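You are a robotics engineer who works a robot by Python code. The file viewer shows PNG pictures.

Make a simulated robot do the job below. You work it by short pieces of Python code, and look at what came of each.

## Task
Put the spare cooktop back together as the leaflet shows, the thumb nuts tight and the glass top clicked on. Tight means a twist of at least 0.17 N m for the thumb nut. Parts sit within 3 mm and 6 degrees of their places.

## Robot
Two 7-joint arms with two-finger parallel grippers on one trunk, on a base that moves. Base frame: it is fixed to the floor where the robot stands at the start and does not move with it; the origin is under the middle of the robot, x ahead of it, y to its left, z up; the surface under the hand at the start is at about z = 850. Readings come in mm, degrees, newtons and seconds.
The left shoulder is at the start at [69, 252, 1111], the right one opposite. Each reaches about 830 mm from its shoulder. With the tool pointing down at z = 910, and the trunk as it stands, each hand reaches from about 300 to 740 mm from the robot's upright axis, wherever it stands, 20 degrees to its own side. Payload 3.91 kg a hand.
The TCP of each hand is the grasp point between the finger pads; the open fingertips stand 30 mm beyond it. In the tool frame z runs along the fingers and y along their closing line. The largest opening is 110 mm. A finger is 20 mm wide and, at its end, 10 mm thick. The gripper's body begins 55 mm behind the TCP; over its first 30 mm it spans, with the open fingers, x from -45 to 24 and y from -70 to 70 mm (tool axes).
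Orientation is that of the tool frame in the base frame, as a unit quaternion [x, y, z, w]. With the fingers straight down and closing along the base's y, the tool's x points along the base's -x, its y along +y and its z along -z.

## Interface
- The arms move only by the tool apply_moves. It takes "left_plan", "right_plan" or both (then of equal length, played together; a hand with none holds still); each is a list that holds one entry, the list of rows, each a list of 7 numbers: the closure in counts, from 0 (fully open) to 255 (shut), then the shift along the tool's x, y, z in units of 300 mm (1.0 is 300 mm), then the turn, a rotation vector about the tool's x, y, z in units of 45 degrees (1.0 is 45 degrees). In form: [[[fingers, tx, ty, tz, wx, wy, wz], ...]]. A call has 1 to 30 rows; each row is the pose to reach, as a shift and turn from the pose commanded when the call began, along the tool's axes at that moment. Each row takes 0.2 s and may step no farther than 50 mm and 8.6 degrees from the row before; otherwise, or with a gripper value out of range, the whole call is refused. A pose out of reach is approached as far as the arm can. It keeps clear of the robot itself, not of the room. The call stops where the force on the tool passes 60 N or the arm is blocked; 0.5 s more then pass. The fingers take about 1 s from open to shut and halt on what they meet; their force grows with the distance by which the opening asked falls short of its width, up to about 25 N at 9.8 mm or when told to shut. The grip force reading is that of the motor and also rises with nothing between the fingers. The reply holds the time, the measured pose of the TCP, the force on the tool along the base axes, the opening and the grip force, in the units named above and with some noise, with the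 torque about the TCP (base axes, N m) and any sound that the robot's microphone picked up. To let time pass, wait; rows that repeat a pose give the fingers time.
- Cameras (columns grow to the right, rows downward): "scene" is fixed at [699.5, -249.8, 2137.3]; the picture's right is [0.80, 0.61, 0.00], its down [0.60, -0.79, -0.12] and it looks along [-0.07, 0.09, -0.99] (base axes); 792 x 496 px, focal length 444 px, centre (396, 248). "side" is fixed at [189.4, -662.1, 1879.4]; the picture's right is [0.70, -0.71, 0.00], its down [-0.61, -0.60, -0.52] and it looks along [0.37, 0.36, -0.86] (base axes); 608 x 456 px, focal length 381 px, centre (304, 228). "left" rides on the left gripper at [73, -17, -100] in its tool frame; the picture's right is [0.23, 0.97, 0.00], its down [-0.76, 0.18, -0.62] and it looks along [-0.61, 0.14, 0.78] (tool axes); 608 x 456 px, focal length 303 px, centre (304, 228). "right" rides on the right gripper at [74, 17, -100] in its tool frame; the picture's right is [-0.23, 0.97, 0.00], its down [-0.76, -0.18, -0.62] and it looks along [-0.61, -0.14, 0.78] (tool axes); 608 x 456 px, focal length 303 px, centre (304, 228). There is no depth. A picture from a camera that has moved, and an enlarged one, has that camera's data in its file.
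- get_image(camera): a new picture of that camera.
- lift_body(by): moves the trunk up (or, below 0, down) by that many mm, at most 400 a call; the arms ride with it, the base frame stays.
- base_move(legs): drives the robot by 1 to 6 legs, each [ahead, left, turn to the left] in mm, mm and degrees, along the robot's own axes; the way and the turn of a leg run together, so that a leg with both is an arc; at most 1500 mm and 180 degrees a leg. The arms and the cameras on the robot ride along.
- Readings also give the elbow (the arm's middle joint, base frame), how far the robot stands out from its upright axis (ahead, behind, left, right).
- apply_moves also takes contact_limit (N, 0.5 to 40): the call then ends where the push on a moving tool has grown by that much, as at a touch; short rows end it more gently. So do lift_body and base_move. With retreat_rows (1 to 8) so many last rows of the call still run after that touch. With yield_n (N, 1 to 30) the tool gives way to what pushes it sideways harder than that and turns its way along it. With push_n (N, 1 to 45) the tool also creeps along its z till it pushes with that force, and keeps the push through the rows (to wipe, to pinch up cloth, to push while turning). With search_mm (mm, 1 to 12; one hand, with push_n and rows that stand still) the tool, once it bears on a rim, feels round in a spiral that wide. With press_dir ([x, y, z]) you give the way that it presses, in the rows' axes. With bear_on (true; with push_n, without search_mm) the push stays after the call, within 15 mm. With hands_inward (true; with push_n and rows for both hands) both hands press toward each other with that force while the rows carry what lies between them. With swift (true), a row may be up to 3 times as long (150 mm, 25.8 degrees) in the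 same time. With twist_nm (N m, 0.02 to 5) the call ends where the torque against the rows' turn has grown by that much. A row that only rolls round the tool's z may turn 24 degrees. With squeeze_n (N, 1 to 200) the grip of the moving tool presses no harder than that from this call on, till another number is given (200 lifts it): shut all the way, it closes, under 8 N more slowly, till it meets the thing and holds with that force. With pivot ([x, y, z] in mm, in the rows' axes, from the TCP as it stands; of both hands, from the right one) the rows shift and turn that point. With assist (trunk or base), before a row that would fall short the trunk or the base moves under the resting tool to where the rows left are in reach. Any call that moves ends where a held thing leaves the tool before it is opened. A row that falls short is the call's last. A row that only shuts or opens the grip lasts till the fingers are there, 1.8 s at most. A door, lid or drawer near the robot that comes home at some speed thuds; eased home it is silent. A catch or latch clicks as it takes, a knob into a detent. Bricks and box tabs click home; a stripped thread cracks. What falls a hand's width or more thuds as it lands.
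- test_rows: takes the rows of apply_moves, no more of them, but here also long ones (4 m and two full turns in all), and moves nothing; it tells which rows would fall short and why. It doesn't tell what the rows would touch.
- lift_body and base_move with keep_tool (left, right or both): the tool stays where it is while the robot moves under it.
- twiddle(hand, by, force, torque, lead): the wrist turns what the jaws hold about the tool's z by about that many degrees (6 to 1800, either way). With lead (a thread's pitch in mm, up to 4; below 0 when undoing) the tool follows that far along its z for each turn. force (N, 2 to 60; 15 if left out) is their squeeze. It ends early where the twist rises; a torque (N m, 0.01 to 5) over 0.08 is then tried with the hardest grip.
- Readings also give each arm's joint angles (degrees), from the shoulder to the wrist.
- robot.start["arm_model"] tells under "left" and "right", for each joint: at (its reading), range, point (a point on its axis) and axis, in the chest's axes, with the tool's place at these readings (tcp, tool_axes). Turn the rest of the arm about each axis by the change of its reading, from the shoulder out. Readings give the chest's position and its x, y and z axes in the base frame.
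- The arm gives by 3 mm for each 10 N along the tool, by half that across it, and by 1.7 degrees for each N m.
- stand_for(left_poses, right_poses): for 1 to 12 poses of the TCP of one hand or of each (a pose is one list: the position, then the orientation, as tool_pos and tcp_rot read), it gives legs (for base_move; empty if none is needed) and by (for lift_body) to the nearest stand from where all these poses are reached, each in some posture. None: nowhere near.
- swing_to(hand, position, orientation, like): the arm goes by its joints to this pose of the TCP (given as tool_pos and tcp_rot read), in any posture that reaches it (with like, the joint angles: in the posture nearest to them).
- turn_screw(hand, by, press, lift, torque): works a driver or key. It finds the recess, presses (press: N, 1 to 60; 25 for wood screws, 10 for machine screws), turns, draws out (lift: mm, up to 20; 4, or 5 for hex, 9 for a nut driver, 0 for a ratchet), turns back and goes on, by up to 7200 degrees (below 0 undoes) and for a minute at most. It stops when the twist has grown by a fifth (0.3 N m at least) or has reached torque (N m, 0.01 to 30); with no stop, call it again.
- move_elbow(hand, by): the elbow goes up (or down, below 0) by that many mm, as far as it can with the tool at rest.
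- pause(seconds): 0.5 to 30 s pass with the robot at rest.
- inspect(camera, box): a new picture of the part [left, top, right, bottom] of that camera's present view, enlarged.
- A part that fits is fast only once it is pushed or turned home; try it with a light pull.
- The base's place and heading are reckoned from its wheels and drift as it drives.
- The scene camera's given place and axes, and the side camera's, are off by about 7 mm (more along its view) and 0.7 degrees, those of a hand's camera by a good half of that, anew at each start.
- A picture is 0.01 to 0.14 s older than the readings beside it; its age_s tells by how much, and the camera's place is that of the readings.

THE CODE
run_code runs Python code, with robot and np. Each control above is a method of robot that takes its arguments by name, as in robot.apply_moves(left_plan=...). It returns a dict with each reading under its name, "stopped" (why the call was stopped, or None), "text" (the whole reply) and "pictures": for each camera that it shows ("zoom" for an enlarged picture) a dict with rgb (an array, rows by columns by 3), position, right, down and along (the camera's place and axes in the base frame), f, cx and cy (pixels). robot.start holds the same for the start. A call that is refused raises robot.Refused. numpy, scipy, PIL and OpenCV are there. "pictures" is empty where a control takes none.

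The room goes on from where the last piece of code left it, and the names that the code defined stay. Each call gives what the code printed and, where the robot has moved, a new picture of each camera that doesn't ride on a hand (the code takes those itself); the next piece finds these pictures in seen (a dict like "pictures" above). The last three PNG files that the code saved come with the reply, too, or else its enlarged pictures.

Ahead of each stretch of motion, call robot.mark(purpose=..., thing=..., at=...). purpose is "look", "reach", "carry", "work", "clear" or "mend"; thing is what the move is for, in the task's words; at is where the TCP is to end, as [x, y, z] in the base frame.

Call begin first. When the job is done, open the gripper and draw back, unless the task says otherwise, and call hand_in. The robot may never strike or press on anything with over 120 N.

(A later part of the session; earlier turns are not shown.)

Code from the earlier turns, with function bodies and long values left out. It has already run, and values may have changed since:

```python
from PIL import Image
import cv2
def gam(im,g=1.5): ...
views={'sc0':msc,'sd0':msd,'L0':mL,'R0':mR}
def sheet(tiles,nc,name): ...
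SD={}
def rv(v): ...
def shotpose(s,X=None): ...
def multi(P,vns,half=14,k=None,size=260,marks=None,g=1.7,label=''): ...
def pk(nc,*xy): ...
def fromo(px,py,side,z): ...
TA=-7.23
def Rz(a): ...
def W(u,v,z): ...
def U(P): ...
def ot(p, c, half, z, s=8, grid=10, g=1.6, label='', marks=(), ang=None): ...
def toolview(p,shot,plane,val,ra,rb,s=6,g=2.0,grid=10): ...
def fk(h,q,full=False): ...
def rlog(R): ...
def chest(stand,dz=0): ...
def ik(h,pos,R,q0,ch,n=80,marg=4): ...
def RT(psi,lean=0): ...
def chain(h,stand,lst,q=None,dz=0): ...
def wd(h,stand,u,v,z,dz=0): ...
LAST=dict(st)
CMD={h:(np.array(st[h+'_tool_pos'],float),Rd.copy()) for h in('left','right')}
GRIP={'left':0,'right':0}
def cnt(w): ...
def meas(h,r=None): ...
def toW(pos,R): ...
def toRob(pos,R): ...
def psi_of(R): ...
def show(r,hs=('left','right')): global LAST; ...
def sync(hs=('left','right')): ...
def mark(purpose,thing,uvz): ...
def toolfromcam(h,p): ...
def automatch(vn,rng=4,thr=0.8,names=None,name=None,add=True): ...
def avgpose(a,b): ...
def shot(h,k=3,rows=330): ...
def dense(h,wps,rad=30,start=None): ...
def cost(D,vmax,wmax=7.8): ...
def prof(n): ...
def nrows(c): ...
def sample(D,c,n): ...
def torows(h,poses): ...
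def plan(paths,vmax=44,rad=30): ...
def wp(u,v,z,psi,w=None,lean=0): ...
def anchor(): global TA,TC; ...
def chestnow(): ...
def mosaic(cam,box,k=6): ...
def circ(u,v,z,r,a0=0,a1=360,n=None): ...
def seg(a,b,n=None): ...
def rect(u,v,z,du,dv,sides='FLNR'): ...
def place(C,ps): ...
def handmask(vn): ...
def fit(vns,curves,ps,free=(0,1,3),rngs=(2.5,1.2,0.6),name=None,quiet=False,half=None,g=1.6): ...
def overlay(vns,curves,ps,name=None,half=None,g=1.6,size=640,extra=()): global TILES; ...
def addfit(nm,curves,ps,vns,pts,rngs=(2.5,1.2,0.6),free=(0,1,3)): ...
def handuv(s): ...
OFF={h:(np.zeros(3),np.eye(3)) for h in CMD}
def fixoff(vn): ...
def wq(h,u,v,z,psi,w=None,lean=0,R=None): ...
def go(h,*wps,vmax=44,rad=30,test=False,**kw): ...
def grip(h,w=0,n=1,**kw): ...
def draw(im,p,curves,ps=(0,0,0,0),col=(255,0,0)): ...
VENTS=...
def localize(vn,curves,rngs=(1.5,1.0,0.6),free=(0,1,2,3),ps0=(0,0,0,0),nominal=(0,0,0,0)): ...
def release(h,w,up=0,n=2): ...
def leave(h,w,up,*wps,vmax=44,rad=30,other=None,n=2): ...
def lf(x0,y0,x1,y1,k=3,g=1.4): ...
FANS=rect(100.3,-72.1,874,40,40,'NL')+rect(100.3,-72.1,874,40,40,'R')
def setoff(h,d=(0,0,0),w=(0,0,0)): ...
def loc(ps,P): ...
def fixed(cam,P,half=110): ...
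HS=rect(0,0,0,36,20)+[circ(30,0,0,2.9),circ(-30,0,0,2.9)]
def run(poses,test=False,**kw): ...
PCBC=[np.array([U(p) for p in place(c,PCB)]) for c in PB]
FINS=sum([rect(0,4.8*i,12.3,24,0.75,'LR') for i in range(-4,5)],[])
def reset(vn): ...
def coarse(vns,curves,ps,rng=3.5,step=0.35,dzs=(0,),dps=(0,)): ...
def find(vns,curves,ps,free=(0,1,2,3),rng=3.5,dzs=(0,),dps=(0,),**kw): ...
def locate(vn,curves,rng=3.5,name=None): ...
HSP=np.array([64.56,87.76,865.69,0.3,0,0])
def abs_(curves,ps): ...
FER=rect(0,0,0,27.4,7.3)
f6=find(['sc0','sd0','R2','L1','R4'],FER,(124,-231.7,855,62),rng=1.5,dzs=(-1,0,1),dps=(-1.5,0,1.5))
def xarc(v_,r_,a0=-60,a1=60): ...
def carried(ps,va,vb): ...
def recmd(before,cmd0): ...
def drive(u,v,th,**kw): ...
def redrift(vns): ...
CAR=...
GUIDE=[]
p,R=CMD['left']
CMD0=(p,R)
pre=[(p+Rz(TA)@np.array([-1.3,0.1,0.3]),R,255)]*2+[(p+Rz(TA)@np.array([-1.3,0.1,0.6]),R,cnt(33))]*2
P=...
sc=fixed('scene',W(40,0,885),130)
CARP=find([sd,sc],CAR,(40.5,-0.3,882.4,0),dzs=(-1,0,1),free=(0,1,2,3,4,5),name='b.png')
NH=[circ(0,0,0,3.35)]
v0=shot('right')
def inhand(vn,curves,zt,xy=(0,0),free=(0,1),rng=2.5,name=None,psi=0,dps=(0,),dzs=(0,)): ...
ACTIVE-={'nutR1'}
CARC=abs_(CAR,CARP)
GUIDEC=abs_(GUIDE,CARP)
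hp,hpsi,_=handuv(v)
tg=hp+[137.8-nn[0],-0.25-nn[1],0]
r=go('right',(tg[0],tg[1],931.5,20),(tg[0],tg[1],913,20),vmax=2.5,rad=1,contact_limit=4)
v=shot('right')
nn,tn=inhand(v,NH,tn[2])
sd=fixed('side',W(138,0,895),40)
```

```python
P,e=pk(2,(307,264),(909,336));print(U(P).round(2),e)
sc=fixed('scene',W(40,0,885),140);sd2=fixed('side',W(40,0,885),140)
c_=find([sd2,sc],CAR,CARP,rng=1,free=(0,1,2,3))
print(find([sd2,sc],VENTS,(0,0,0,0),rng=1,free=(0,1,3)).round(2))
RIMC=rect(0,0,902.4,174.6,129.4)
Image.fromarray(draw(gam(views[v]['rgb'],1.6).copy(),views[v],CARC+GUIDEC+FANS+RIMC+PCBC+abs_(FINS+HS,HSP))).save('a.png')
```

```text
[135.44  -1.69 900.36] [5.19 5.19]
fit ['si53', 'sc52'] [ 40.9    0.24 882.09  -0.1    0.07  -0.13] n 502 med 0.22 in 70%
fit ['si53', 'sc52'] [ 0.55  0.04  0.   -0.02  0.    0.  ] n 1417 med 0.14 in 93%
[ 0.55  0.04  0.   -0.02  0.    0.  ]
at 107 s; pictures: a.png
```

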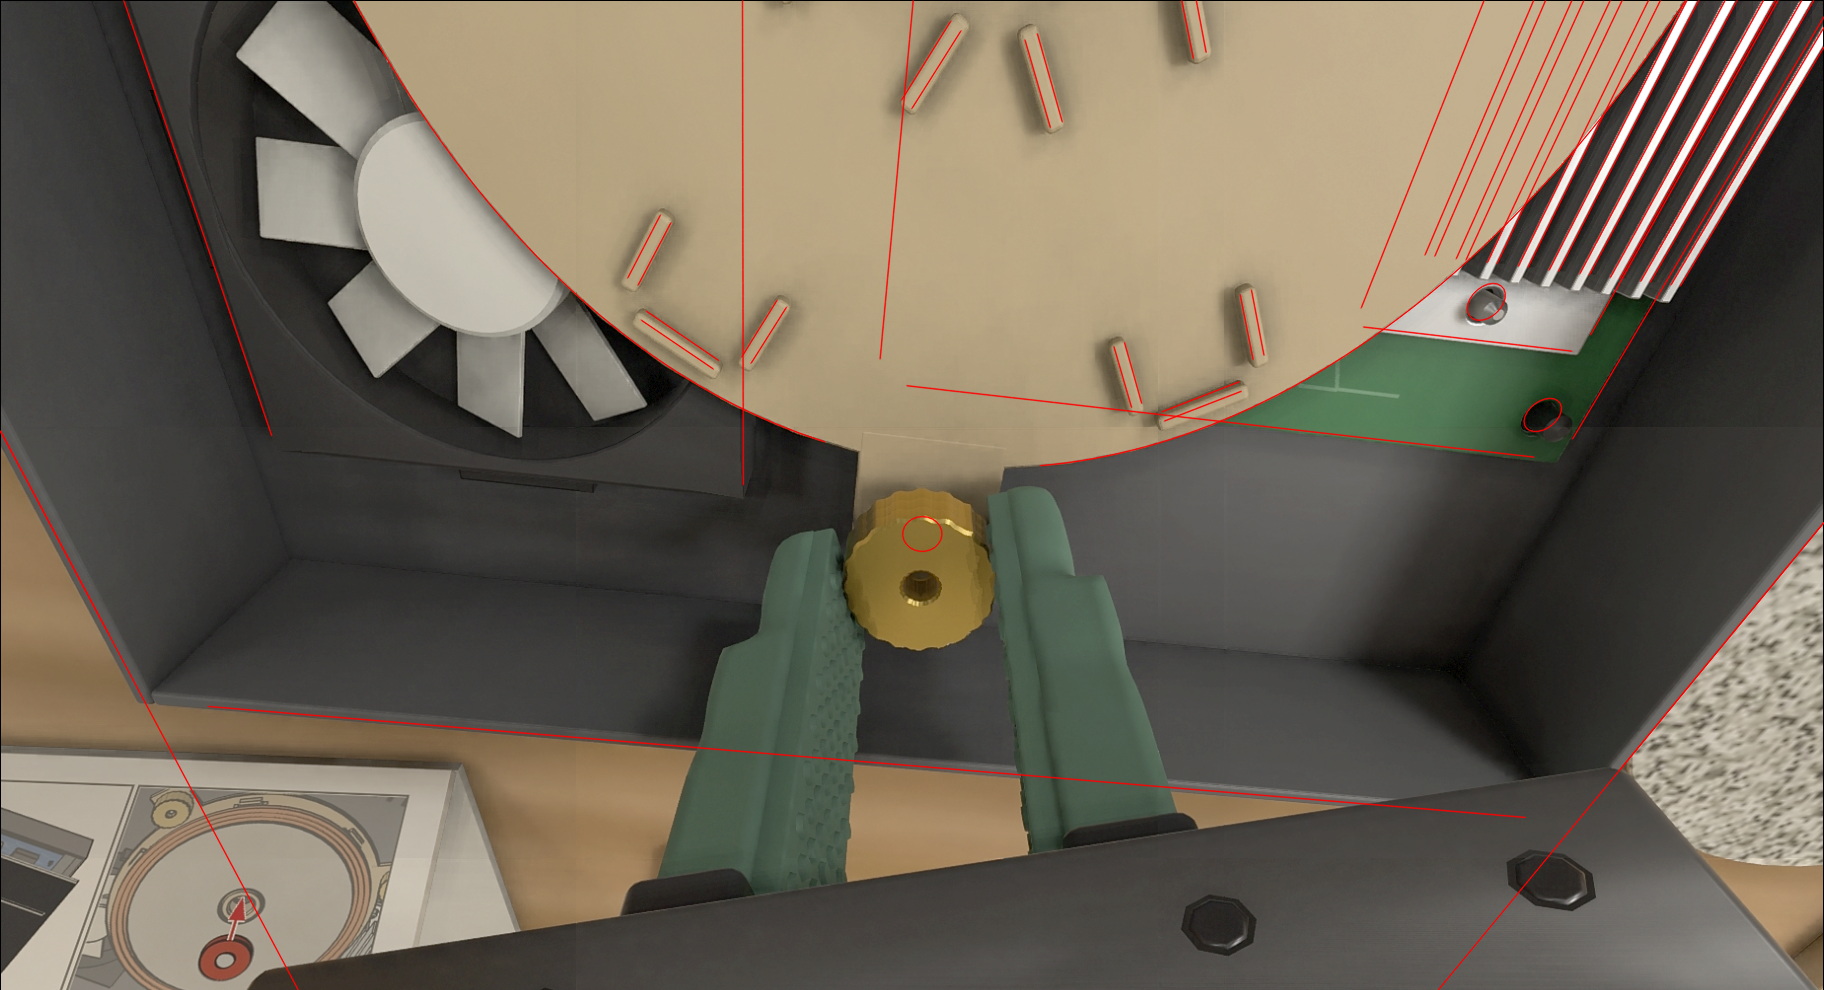

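```python
mark('work','thumb nut',(139,0,916))
r=robot.twiddle(hand='right',by=360,force=15,torque=0.23,lead=0.8)
show(r,['right']);sync(['right'])
v=shot('right');locate(v,CARC+GUIDEC+FANS[2:],name='a.png')
sd=fixed('side',W(138,0,895),40)
nn=find([v,sd],NH,(138.8,-0.2,897.5,0),free=(0,1,2),rng=1.5,dzs=(-2,-1,0,1))
overlay([v,sd],NH+[circ(0,0,0,12.3)],nn,'b.png',half=25)
```

```text
t 131.4 stopped: None ['fingers rolled: 360.0', 'strokes: 4']
 r uvz [138.3  -1.6 920.4] psi 20.1 tilt [-0.2  0.5] m-c [-0.3 -0.9  0.7] [0.4 0.2 0.2] w 37.9 gf 0.0 F [1.7, 0.1, -0.3] T [-0.02, -0.02, 0.02] q [102, 3, -66, 71, 67, -105, 53]
fit ['R54'] [-0.38 -2.02  0.63  0.1   0.    0.  ] n 195 med 0.06 in 96%
hand right (array([138.13,  -0.39, 919.38]), np.float64(19.91), array([-0.26,  0.5 ])) off [-0.18  1.25 -1.02] [-0.03  0.02 -0.17]
fit ['R54', 'si55'] [149.03   1.23 882.04   0.     0.     0.  ] n 22 med 0.09 in 91%
at 131 s; pictures: scene, side, a.png, b.png
```

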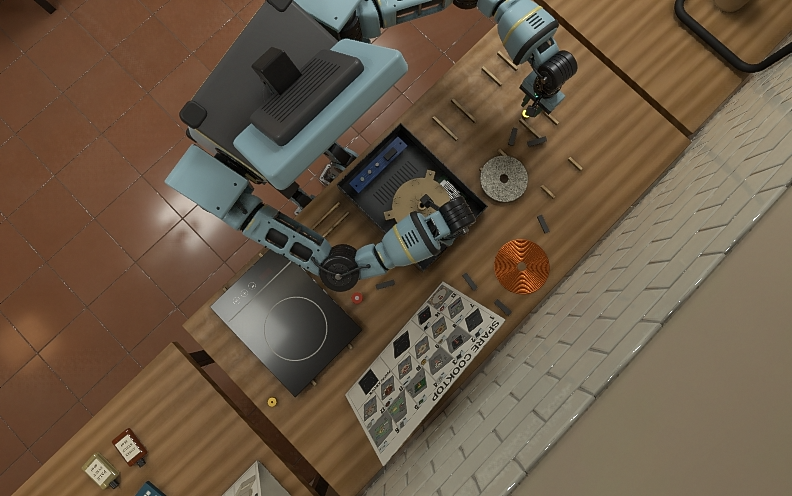

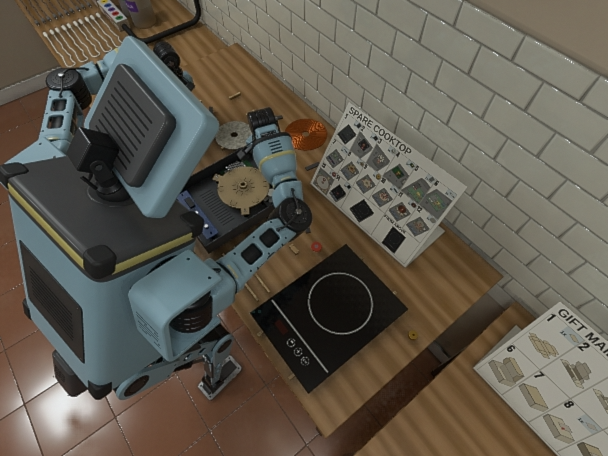

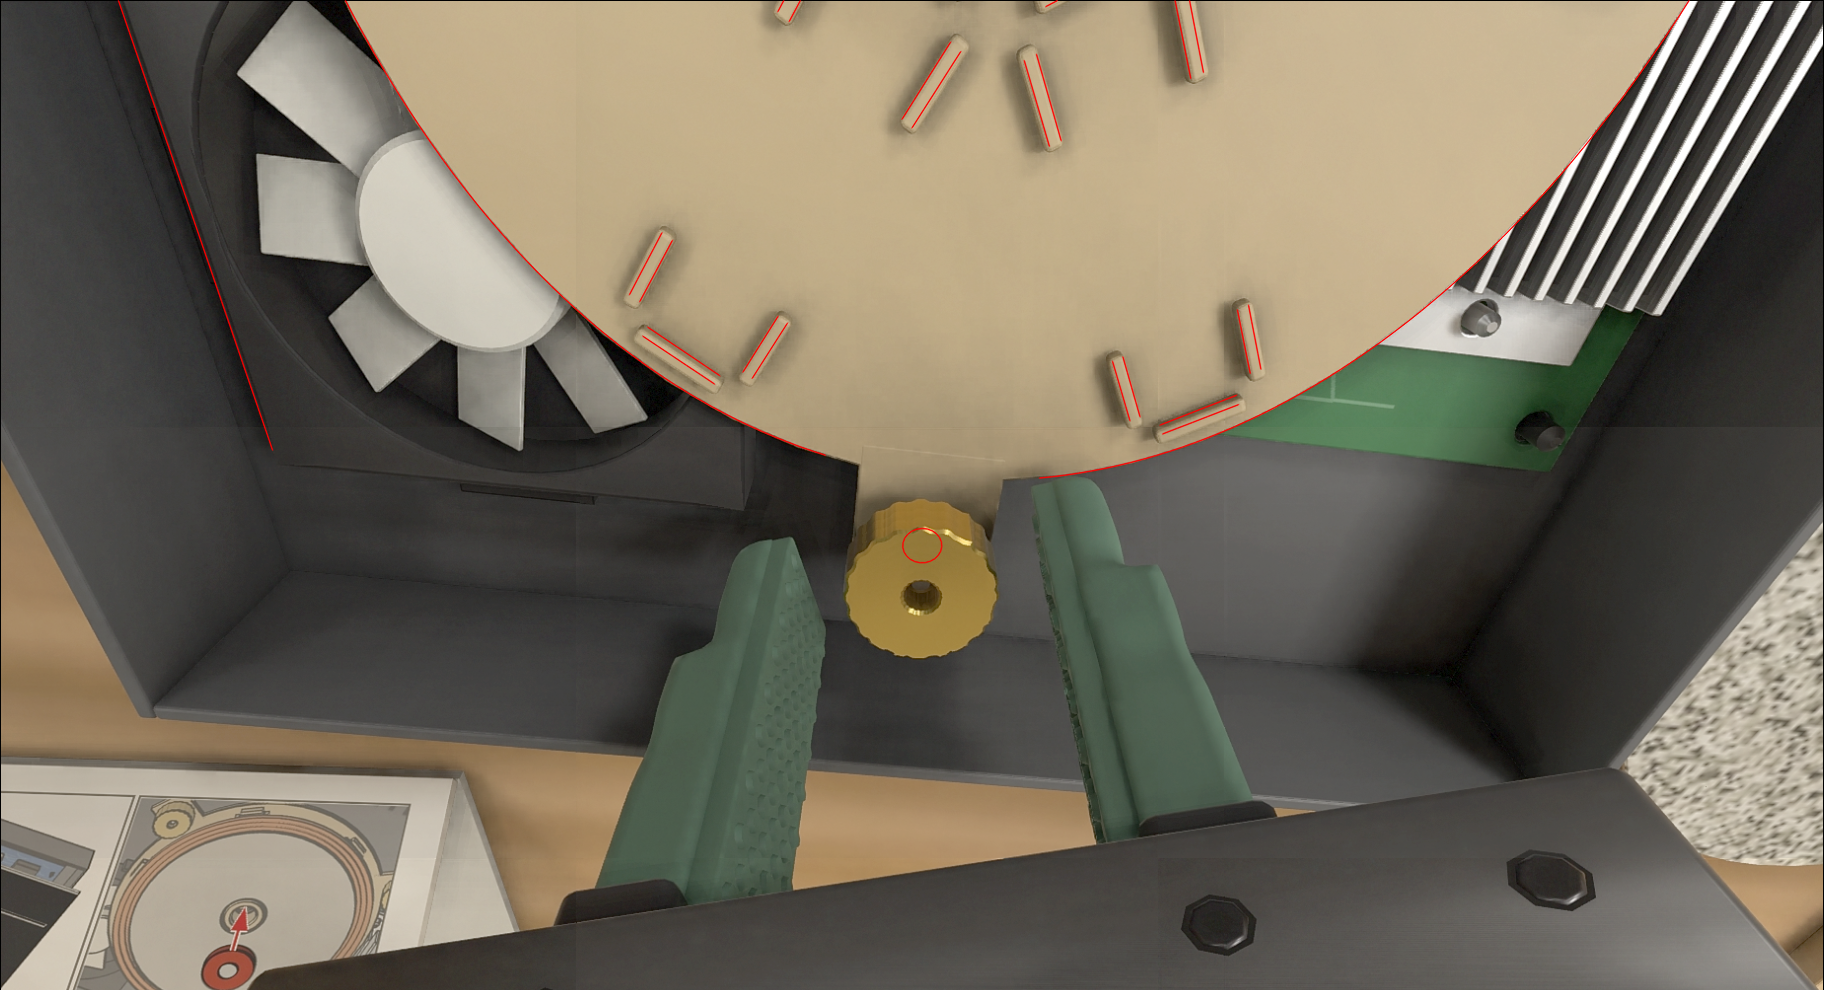

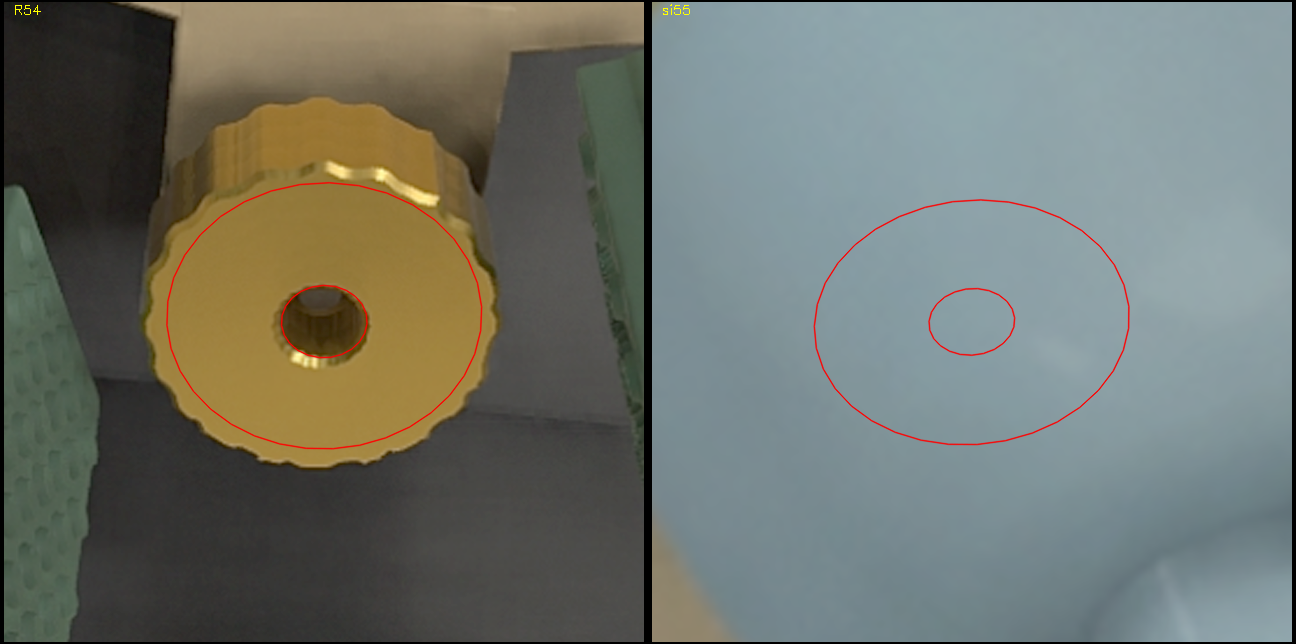

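```python
def nutz(vn,uv,z0):
    p=views[vn];f=find(vn,NH,(uv[0],uv[1],z0,0),free=(0,1),rng=3.5,quiet=True);P=W(*f[:3]);o=p['position'];d=P-o;q=W(uv[0],uv[1],0)
    t=((q-o)[:2]@d[:2])/(d[:2]@d[:2]);print(vn,'nut top on the stud axis',U(o+d*t).round(2));return U(o+d*t)[2]
nutz('R50',(138.35,-0.25),899.5);nutz(v,(138.35,-0.25),898.5)
print(LAST['right_elbow'],LAST['chest position'])
sheet([cv2.resize(gam(views[x]['rgb'][545+o:645+o,870:970],1.5),None,fx=6,fy=6,interpolation=cv2.INTER_CUBIC) for x,o in(('R50',-8),(v,0))],2,'a.png')
```

```text
R50 nut top on the stud axis [138.39  -0.52 900.3 ]
R54 nut top on the stud axis [138.39  -0.55 899.44]
[542.0, -261.9, 1042.4] [182.2, -47.6, 1130.5]
at 131 s; pictures: a.png
```

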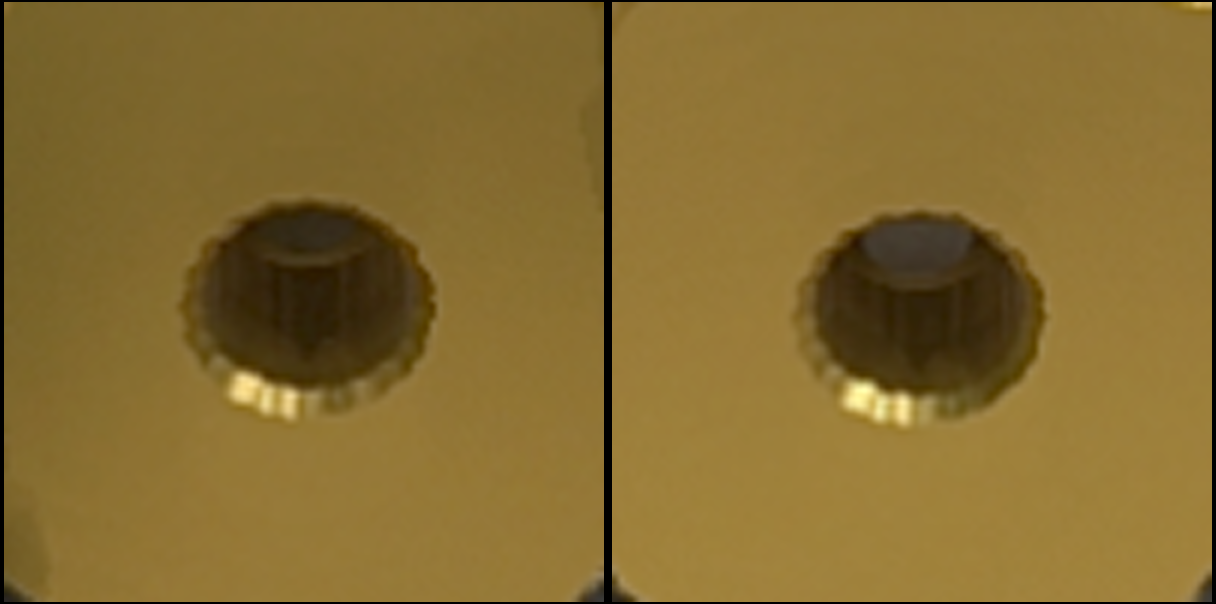

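```python
mark('work','thumb nut',(138.5,0,915.5))
r=robot.twiddle(hand='right',by=1800,force=15,torque=0.23,lead=0.8)
show(r,['right']);sync(['right'])
v=shot('right');locate(v,CARC+GUIDEC+FANS[2:],name='a.png');nutz(v,(138.35,-0.25),895)
sheet([cv2.resize(gam(views[v]['rgb'][470:700,800:1050],1.5),None,fx=3,fy=3,interpolation=cv2.INTER_CUBIC)],1,'b.png')
```

```text
t 190.5 stopped: None ['fingers rolled: 497.0', 'strokes: 10']
 r uvz [138.6  -1.4 918.1] psi -99.5 tilt [-0.5 -0.3] m-c [ 0.3  0.2 -2.3] [  -1.2    0.5 -119.6] w 38.2 gf 0.1 F [-1.0, 0.0, -0.9] T [-0.01, -0.02, 0.03] q [93, -4, -50, 70, 49, -115, 166]
fit ['R56'] [-0.09 -0.3   0.49 -0.04  0.    0.  ] n 388 med 0.12 in 89%
hand right (array([138.91,  -0.97, 917.34]), np.float64(-99.34), array([-0.4 , -0.32])) off [ 0.34  0.44 -0.77] [-0.   -0.1   0.15]
R56 nut top on the stud axis [138.3   -0.23 898.1 ]
at 191 s; pictures: scene, side, a.png, b.png
```

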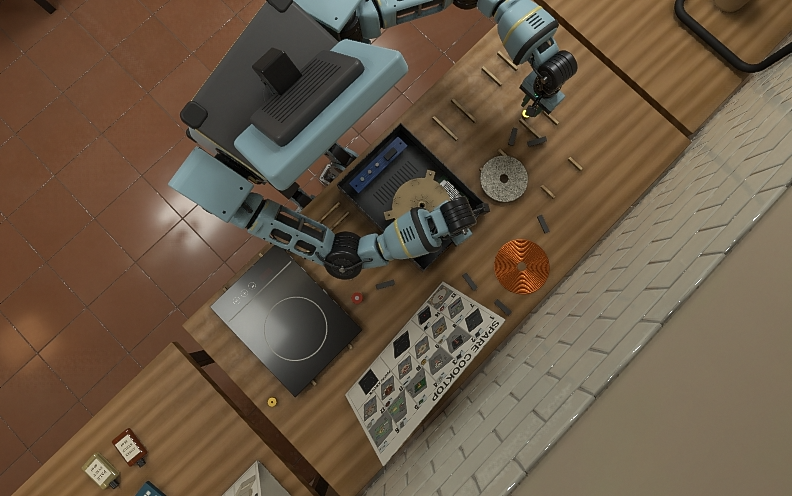

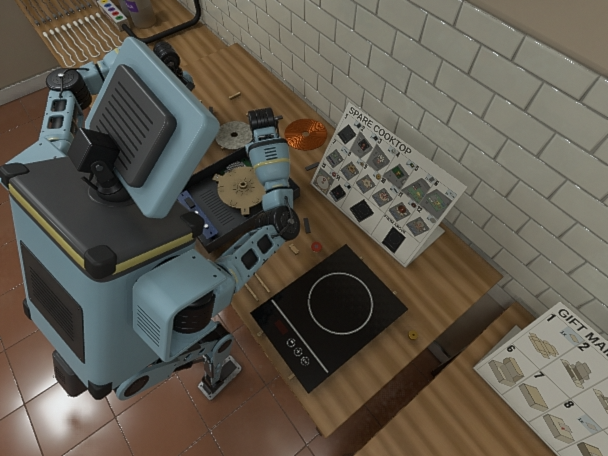

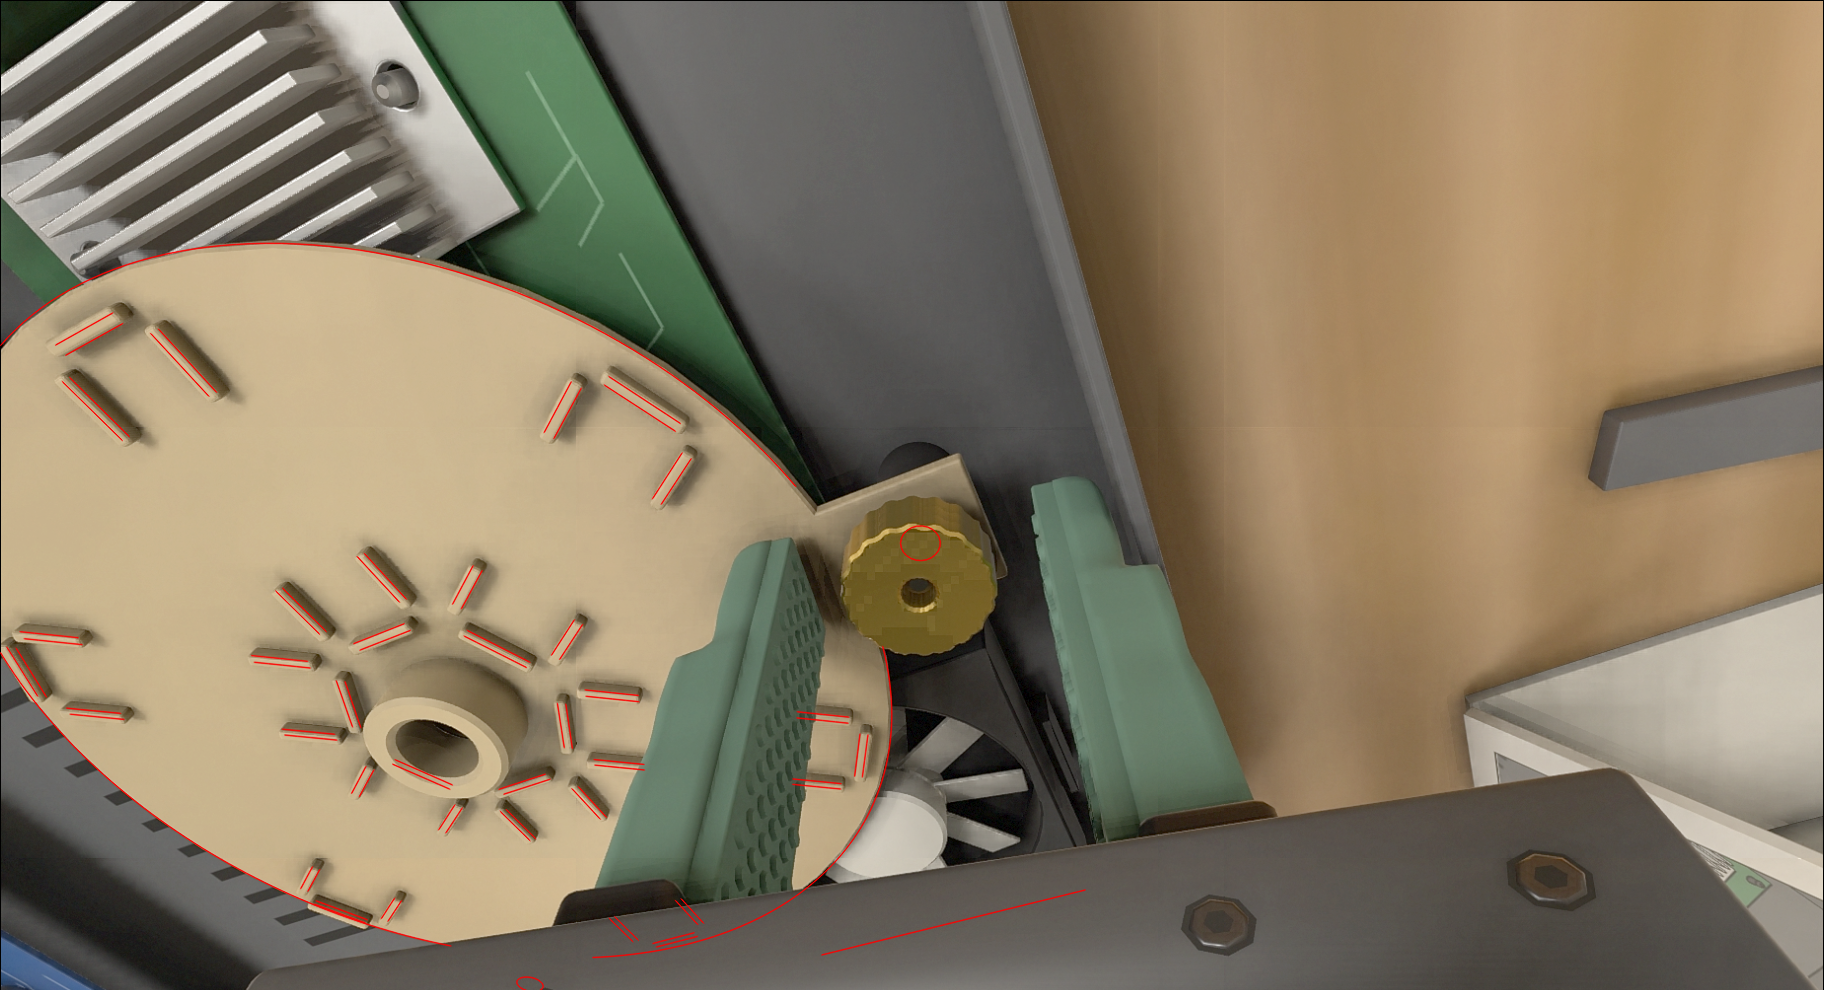

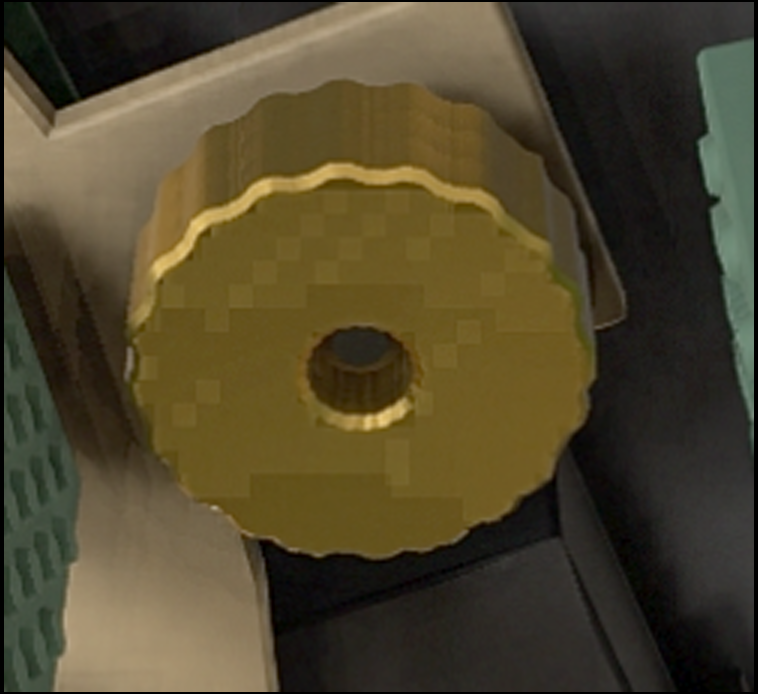

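```python
print(r['text'][-900:])
def rollrows(h,deg,g,step=23.5):
    n=int(np.ceil(abs(deg)/step))+1; s=prof(n) if n>5 else np.arange(1,n+1.)
    while (np.diff(np.r_[0,s])/s[-1]*abs(deg)).max()>step: n+=1;s=prof(n)
    return [[float(g),0,0,0,0,0,float(deg*x/s[-1]/45)] for x in s]
rows=rollrows('right',-315,cnt(34));print(len(rows))
print(robot.test_rows(right_plan=[rows])['text'])
```

```text
ft_tcp_rot: [-0.66, 0.751, 0.0, -0.002]
left_ft_force: [0.4, -0.2, -0.8]
left_mean force: [-0.11, -0.13, 0.12]
left_torque: [0.0, 0.03, 0.02]
left_width: 33.2
left_grip_force: 0.0
left_joint angles: [122.3, 57.7, -97.4, 76.4, -86.8, 86.7, -83.2]
left_elbow: [365.3, 487.0, 1132.6]
right_tool_pos: [688.6, 4.0, 918.2]
right_tcp_rot: [0.803, 0.596, -0.005, -0.001]
right_ft_force: [-1.0, 0.0, -0.9]
right_mean force: [0.21, 0.1, 0.05]
right_torque: [-0.01, -0.02, 0.03]
right_width: 38.2
right_grip_force: 0.1
right_joint angles: [93.4, -3.5, -50.3, 69.7, 48.8, -115.2, 165.8]
right_elbow: [524.3, -232.4, 997.9]
trunk travel left (down, up): [-385.0, 129.0]
robot x, y, heading: [136.6, -49.2, 4.0]
stands out: [630.0, 297.0, 584.0, 316.0]
chest position: [182.9, -47.4, 1129.4]
chest axes: [[0.8785, 0.0669, -0.473], [-0.0759, 0.9971, 0.0], [0.4716, 0.0359, 0.8811]]
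fingers rolled: 497.0
strokes: 10
16
every row is in reach
at 191 s; pictures: scene, side
```

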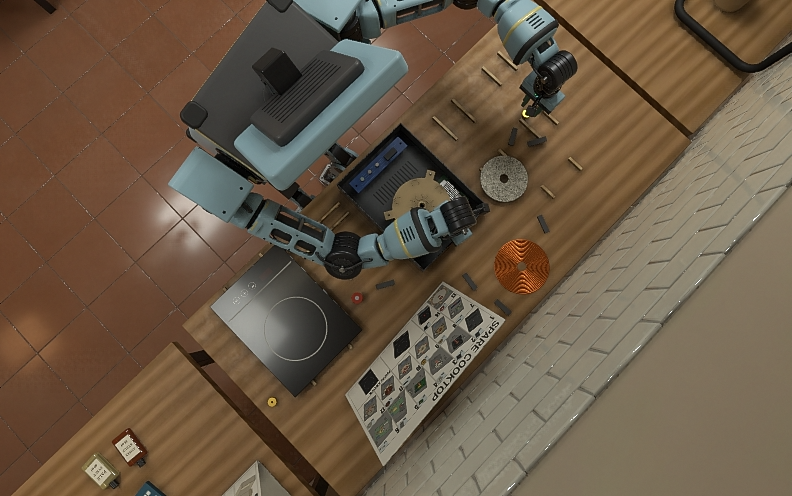

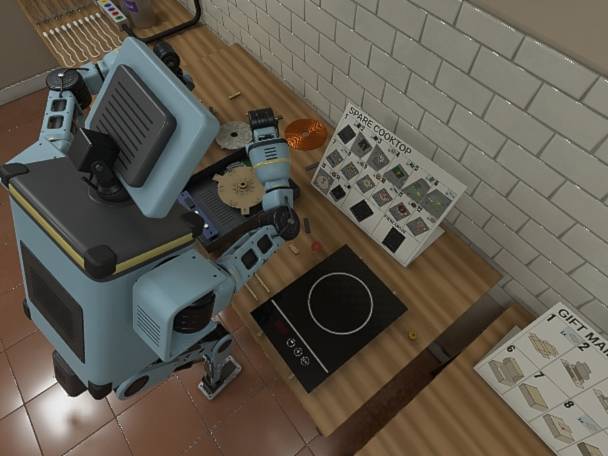

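```python
def rollposes(h,uvz,psi0,deg,g,step=23.0,dz=0):
    """first row: to the axis at psi0; then pure rolls; deg>0 = clockwise from above"""
    p,R,_=wq(h,*uvz,psi0);n=2
    while True:
        s=prof(n) if n>5 else np.arange(1,n+1.)
        if (np.diff(np.r_[0,s])/s[-1]*abs(deg)).max()<=step: break
        n+=1
    return [(p,R,g)]+[(p,R@Rz(deg*x/s[-1]),g) for x in s]
def cur_psi(h): return psi_of(OFF[h][1]@toW(*CMD[h])[1])
mark('work','thumb nut',(138.3,-0.25,916.5))
r=run({'right':rollposes('right',(138.3,-0.25,916.5),cur_psi('right'),-300,cnt(34))})
print(LAST['right_elbow'])
v=shot('right');locate(v,CARC+GUIDEC+FANS[2:],name='a.png');nutz(v,(138.35,-0.25),898)
```

```text
t 194.1 stopped: None ["right joints allow a turn about the tool's z of: [300.0, -40.0]"]
 r uvz [138.5  -1.  917.3] psi -159.0 tilt [ 0.3 -0.3] m-c [ 0.5 -0.4  0. ] [-0.3 -0.4  0.5] w 34.0 gf 0.1 F [0.0, -0.4, 1.3] T [-0.01, 0.01, 0.01] q [112, 5, -83, 70, 82, -94, -125]
[550.7, -269.5, 1089.7]
fit ['R57'] [ 1.02 -2.89 -1.31  0.1   0.    0.  ] n 147 med 0.12 in 86%
hand right (array([137.34,   1.11, 918.68]), np.float64(-159.1), array([ 0.28, -0.28])) off [-0.62  1.8   1.41] [-0.29 -0.37  0.4 ]
R57 nut top on the stud axis [138.26   0.31 900.13]
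at 194 s; pictures: scene, side, a.png
```

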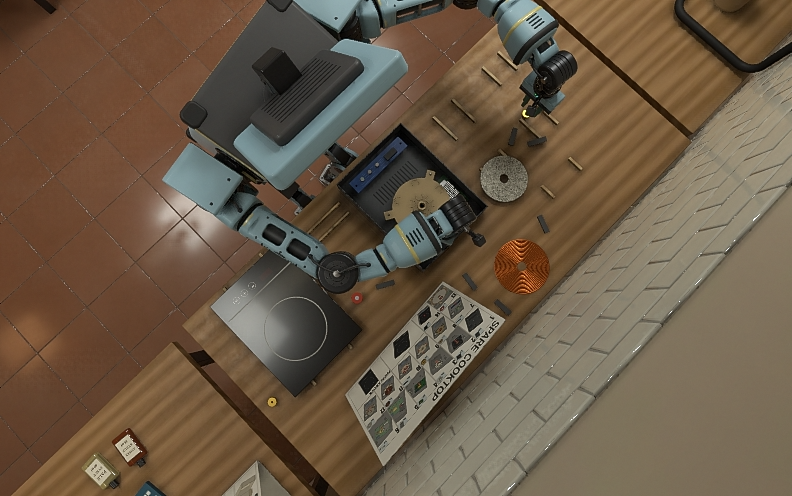

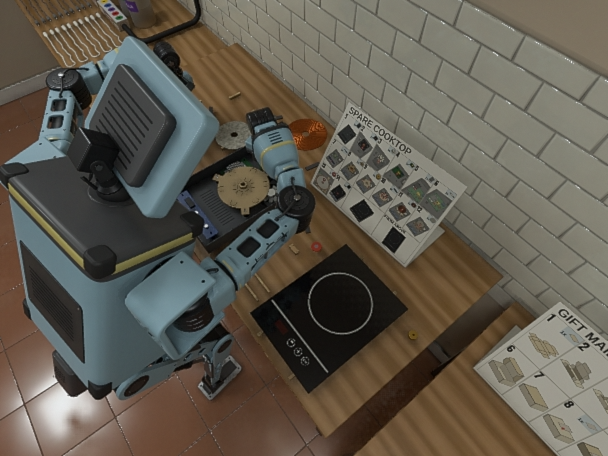

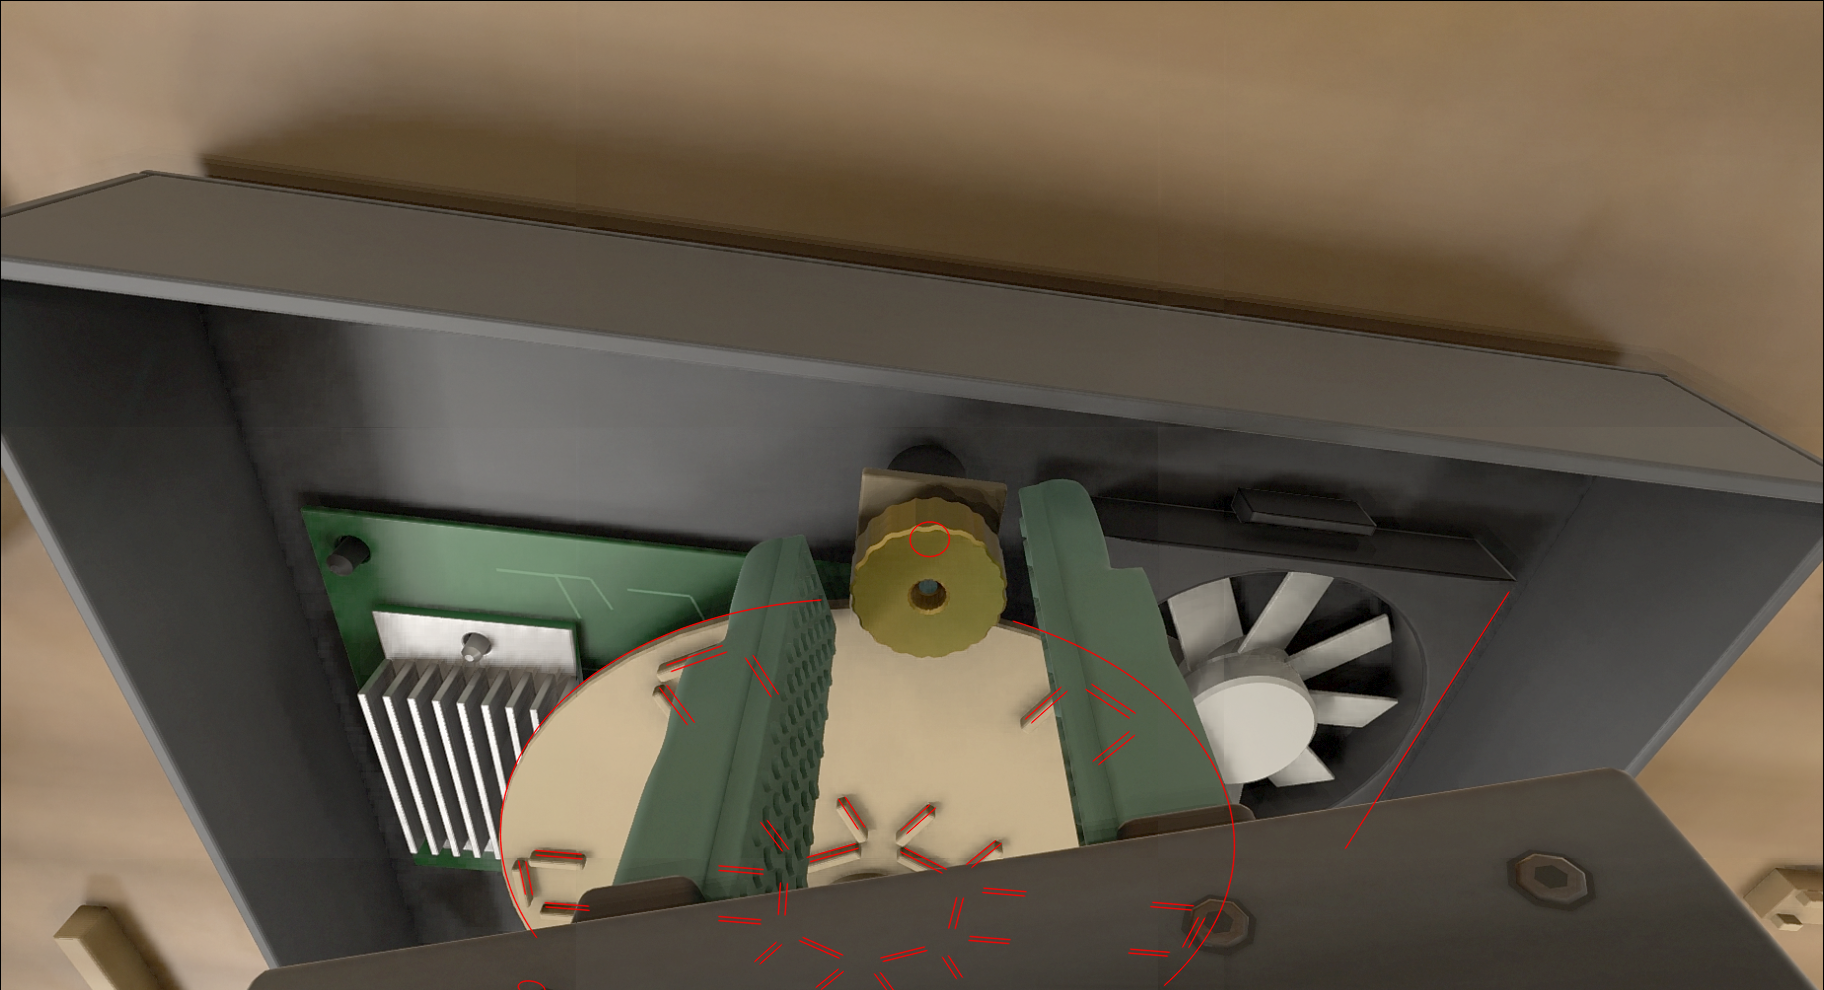

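```python
reset(v);setoff('right',(0.34,0.44,-0.77),(0,-0.1,0.15))
def stroke(h,deg,twist=0.1,sq=9,shift=(0,0,0),step=23.0):
    p,R=CMD[h];p=p+R@np.array(shift,float)
    n=2
    while True:
        s=prof(n) if n>5 else np.arange(1,n+1.)
        if (np.diff(np.r_[0,s])/s[-1]*abs(deg)).max()<=step: break
        n+=1
    r=run({h:[(p,R,255)]},squeeze_n=sq)
    m0=meas(h)[1]
    r=run({h:[(p,R@Rz(deg*x/s[-1]),255) for x in s]},twist_nm=twist)
    if r['stopped']:
        a=(-(psi_of(meas(h)[1])-psi_of(m0)))%360; a=a if a<deg+15 else a-360; CMD[h]=(p,R@Rz(a)); print('rolled',round(a))
        return r,a
    return r,deg
def back(h,deg,dz,w=34):
    p,R=CMD[h];p=p+[0,0,-dz];n=2
    while True:
        s=prof(n) if n>5 else np.arange(1,n+1.)
        if (np.diff(np.r_[0,s])/s[-1]*abs(deg)).max()<=23: break
        n+=1
    return run({h:[(*CMD[h],cnt(w)),(p,R,cnt(w))]+[(p,R@Rz(-deg*x/s[-1]),cnt(w)) for x in s]})
_,t=inhand(v,NH,19.3)
r,a=stroke('right',280,shift=(0,0.6*(t[1]+0.28),0))
v=shot('right');_,t=inhand(v,NH,20)
sc=fixed('scene',W(-66,0,860),90);find(sc,VENTS,(0.5,0,0,0),rng=2,free=(0,1,3));print(LAST['right_elbow'])
```

```text
fit ['R57'] [138.81  -2.42 898.07   0.     0.     0.  ] n 22 med 0.08 in 95%
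in tool [ 0.05  0.87 19.31]
t 195.4 stopped: None ["right joints allow a turn about the tool's z of: [300.0, -40.0]"]
 r uvz [139.   -2.4 917.6] psi -159.3 tilt [ 0.  -0.1] m-c [ 0.7 -1.1  0.3] [-0.1 -0.1  0.2] w 24.3 gf 7.1 F [-0.5, -0.4, 0.1] T [0.01, -0.01, -0.04] q [112, 5, -83, 70, 82, -94, -124]
t 199.0 stopped: None ["right joints allow a turn about the tool's z of: [20.0, -320.0]"]
 r uvz [138.9  -2.7 917.2] psi -79.5 tilt [-0.1 -0.1] m-c [ 0.6 -1.4 -0.1] [-0.1 -0.  -0. ] w 24.3 gf 7.2 F [-0.3, -0.3, 0.0] T [-0.02, 0.04, -0.04] q [102, 2, -66, 70, 66, -105, 152]
fit ['R58'] [137.88  -2.96 897.24   0.     0.     0.  ] n 22 med 0.11 in 95%
in tool [-0.57 -0.2  20.  ]
fit ['sc59'] [ 0.89 -0.31  0.   -0.12  0.    0.  ] n 707 med 0.14 in 94%
[538.4, -256.0, 1037.2]
at 199 s; pictures: scene, side, 793_zoom.png, 794_zoom.png, 796_zoom.png
```

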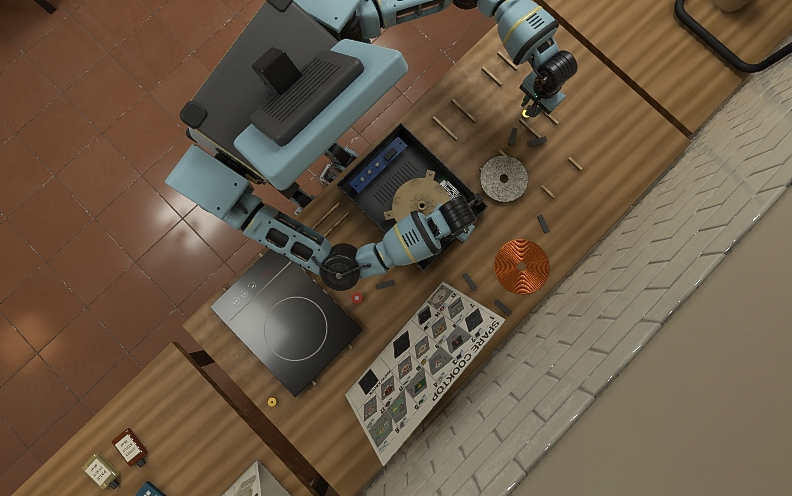

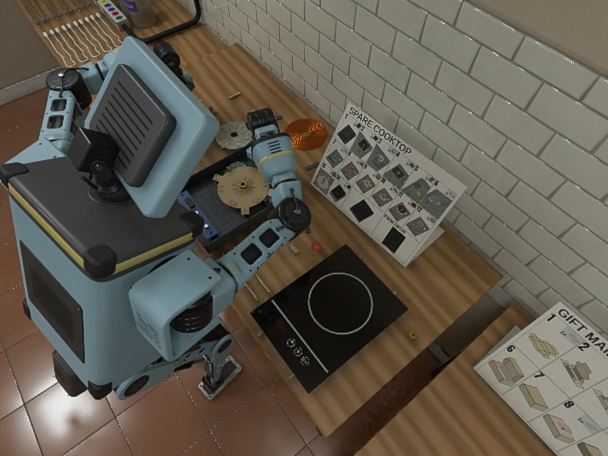

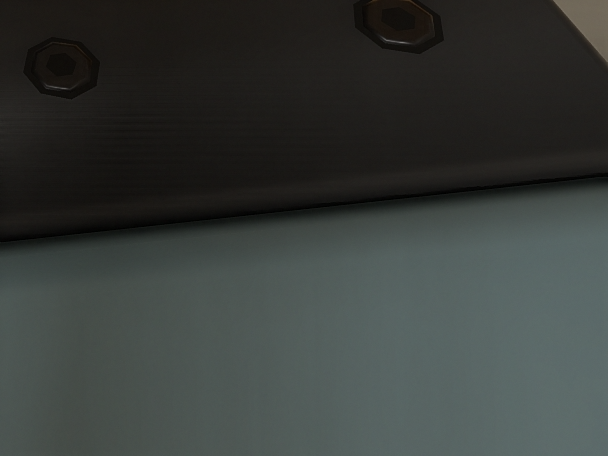

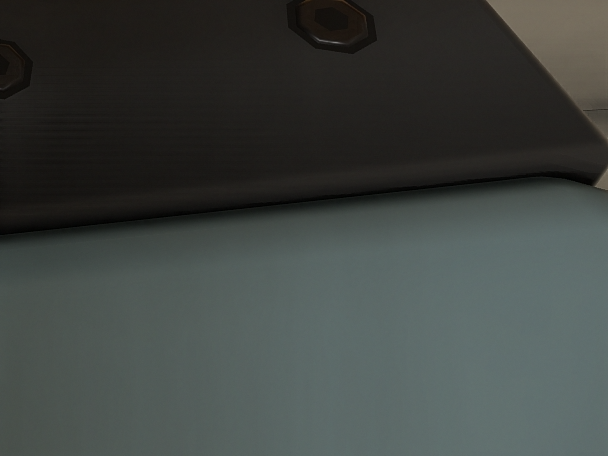

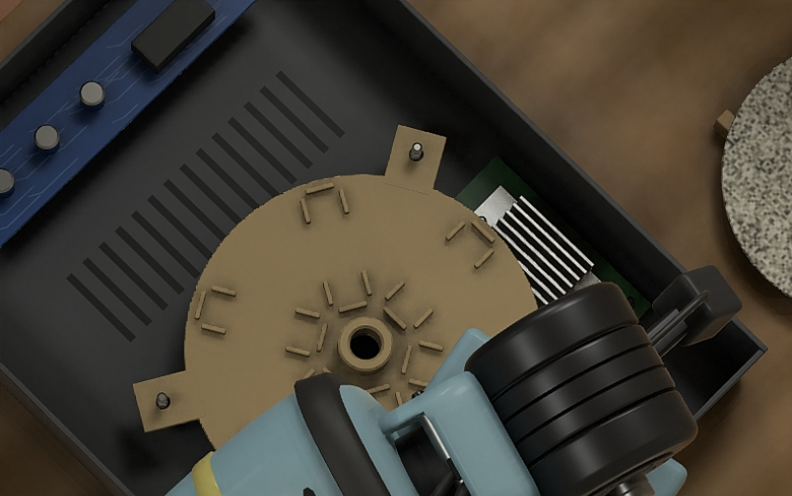

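```python
def nutcrop(vn,name='a.png'): sheet([cv2.resize(gam(views[vn]['rgb'][470:700,800:1050],1.5),None,fx=2,fy=2,interpolation=cv2.INTER_CUBIC)],1,name)
for i in range(6):
    back('right',280,0.65)
    r,a=stroke('right',280)
    if r['stopped']: break
v=shot('right');nutcrop(v)
```

```text
t 203.4 stopped: None ["right joints allow a turn about the tool's z of: [300.0, -40.0]"]
 r uvz [139.3  -2.4 917. ] psi -159.6 tilt [-0.1 -0.3] m-c [ 1.  -1.2  0.4] [-0.3 -0.  -0.1] w 34.4 gf 0.0 F [0.4, -0.5, -0.6] T [0.0, -0.05, -0.02] q [113, 5, -84, 70, 83, -94, -124]
t 204.6 stopped: None ["right joints allow a turn about the tool's z of: [300.0, -40.0]"]
 r uvz [139.   -2.1 917. ] psi -159.6 tilt [-0.1 -0.3] m-c [ 0.7 -0.8  0.4] [-0.3 -0.  -0.1] w 24.0 gf 7.4 F [-0.4, 0.6, 0.9] T [-0.01, 0.03, -0.03] q [113, 5, -83, 70, 83, -94, -124]
t 208.0 stopped: None ["right joints allow a turn about the tool's z of: [20.0, -320.0]"]
 r uvz [139.2  -2.5 916.5] psi -79.4 tilt [ 0.  -0.2] m-c [ 0.9 -1.3 -0.1] [-0.2 -0.1  0.1] w 24.0 gf 7.1 F [1.9, -2.7, -0.3] T [-0.02, 0.02, 0.06] q [102, 3, -67, 71, 67, -105, 153]
t 211.8 stopped: None ["right joints allow a turn about the tool's z of: [300.0, -40.0]"]
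 r uvz [139.1  -1.9 916.3] psi -159.0 tilt [-0.1 -0.3] m-c [ 0.9 -0.7  0.3] [-0.3 -0.   0.5] w 34.0 gf 0.1 F [-0.7, 0.4, 0.4] T [-0.02, -0.04, 0.01] q [112, 5, -83, 70, 82, -94, -125]
t 213.0 stopped: None ["right joints allow a turn about the tool's z of: [300.0, -40.0]"]
 r uvz [139.2  -1.7 917.2] psi -159.4 tilt [ 0.1 -0.2] m-c [ 1.  -0.5  1.2] [-0.2 -0.1  0. ] w 24.4 gf 7.8 F [1.8, -2.1, 0.6] T [0.04, 0.0, 0.06] q [112, 5, -83, 70, 82, -94, -124]
t 214.7 stopped: stopped in row 5 (right hand): the torque grew by the amount asked; the commanded pose is now the measured one ["right joints allow a turn about the tool's z of: [220.0, -120.0]", 'stopped in row 5 (right hand): the torque grew by the amount asked; the commanded pose is now the measured one']
 r uvz [138.4  -1.4 916.7] psi 123.1 tilt [ 0.1 -0. ] m-c [ 0.2 -0.1  0.7] [  -0.    -0.1 -157.4] w 24.0 gf 7.4 F [0.8, -1.1, -0.5] T [0.01, -0.04, -0.04] q [110, 5, -80, 71, 80, -96, -47]
rolled 77
at 215 s; pictures: scene, side, a.png
```

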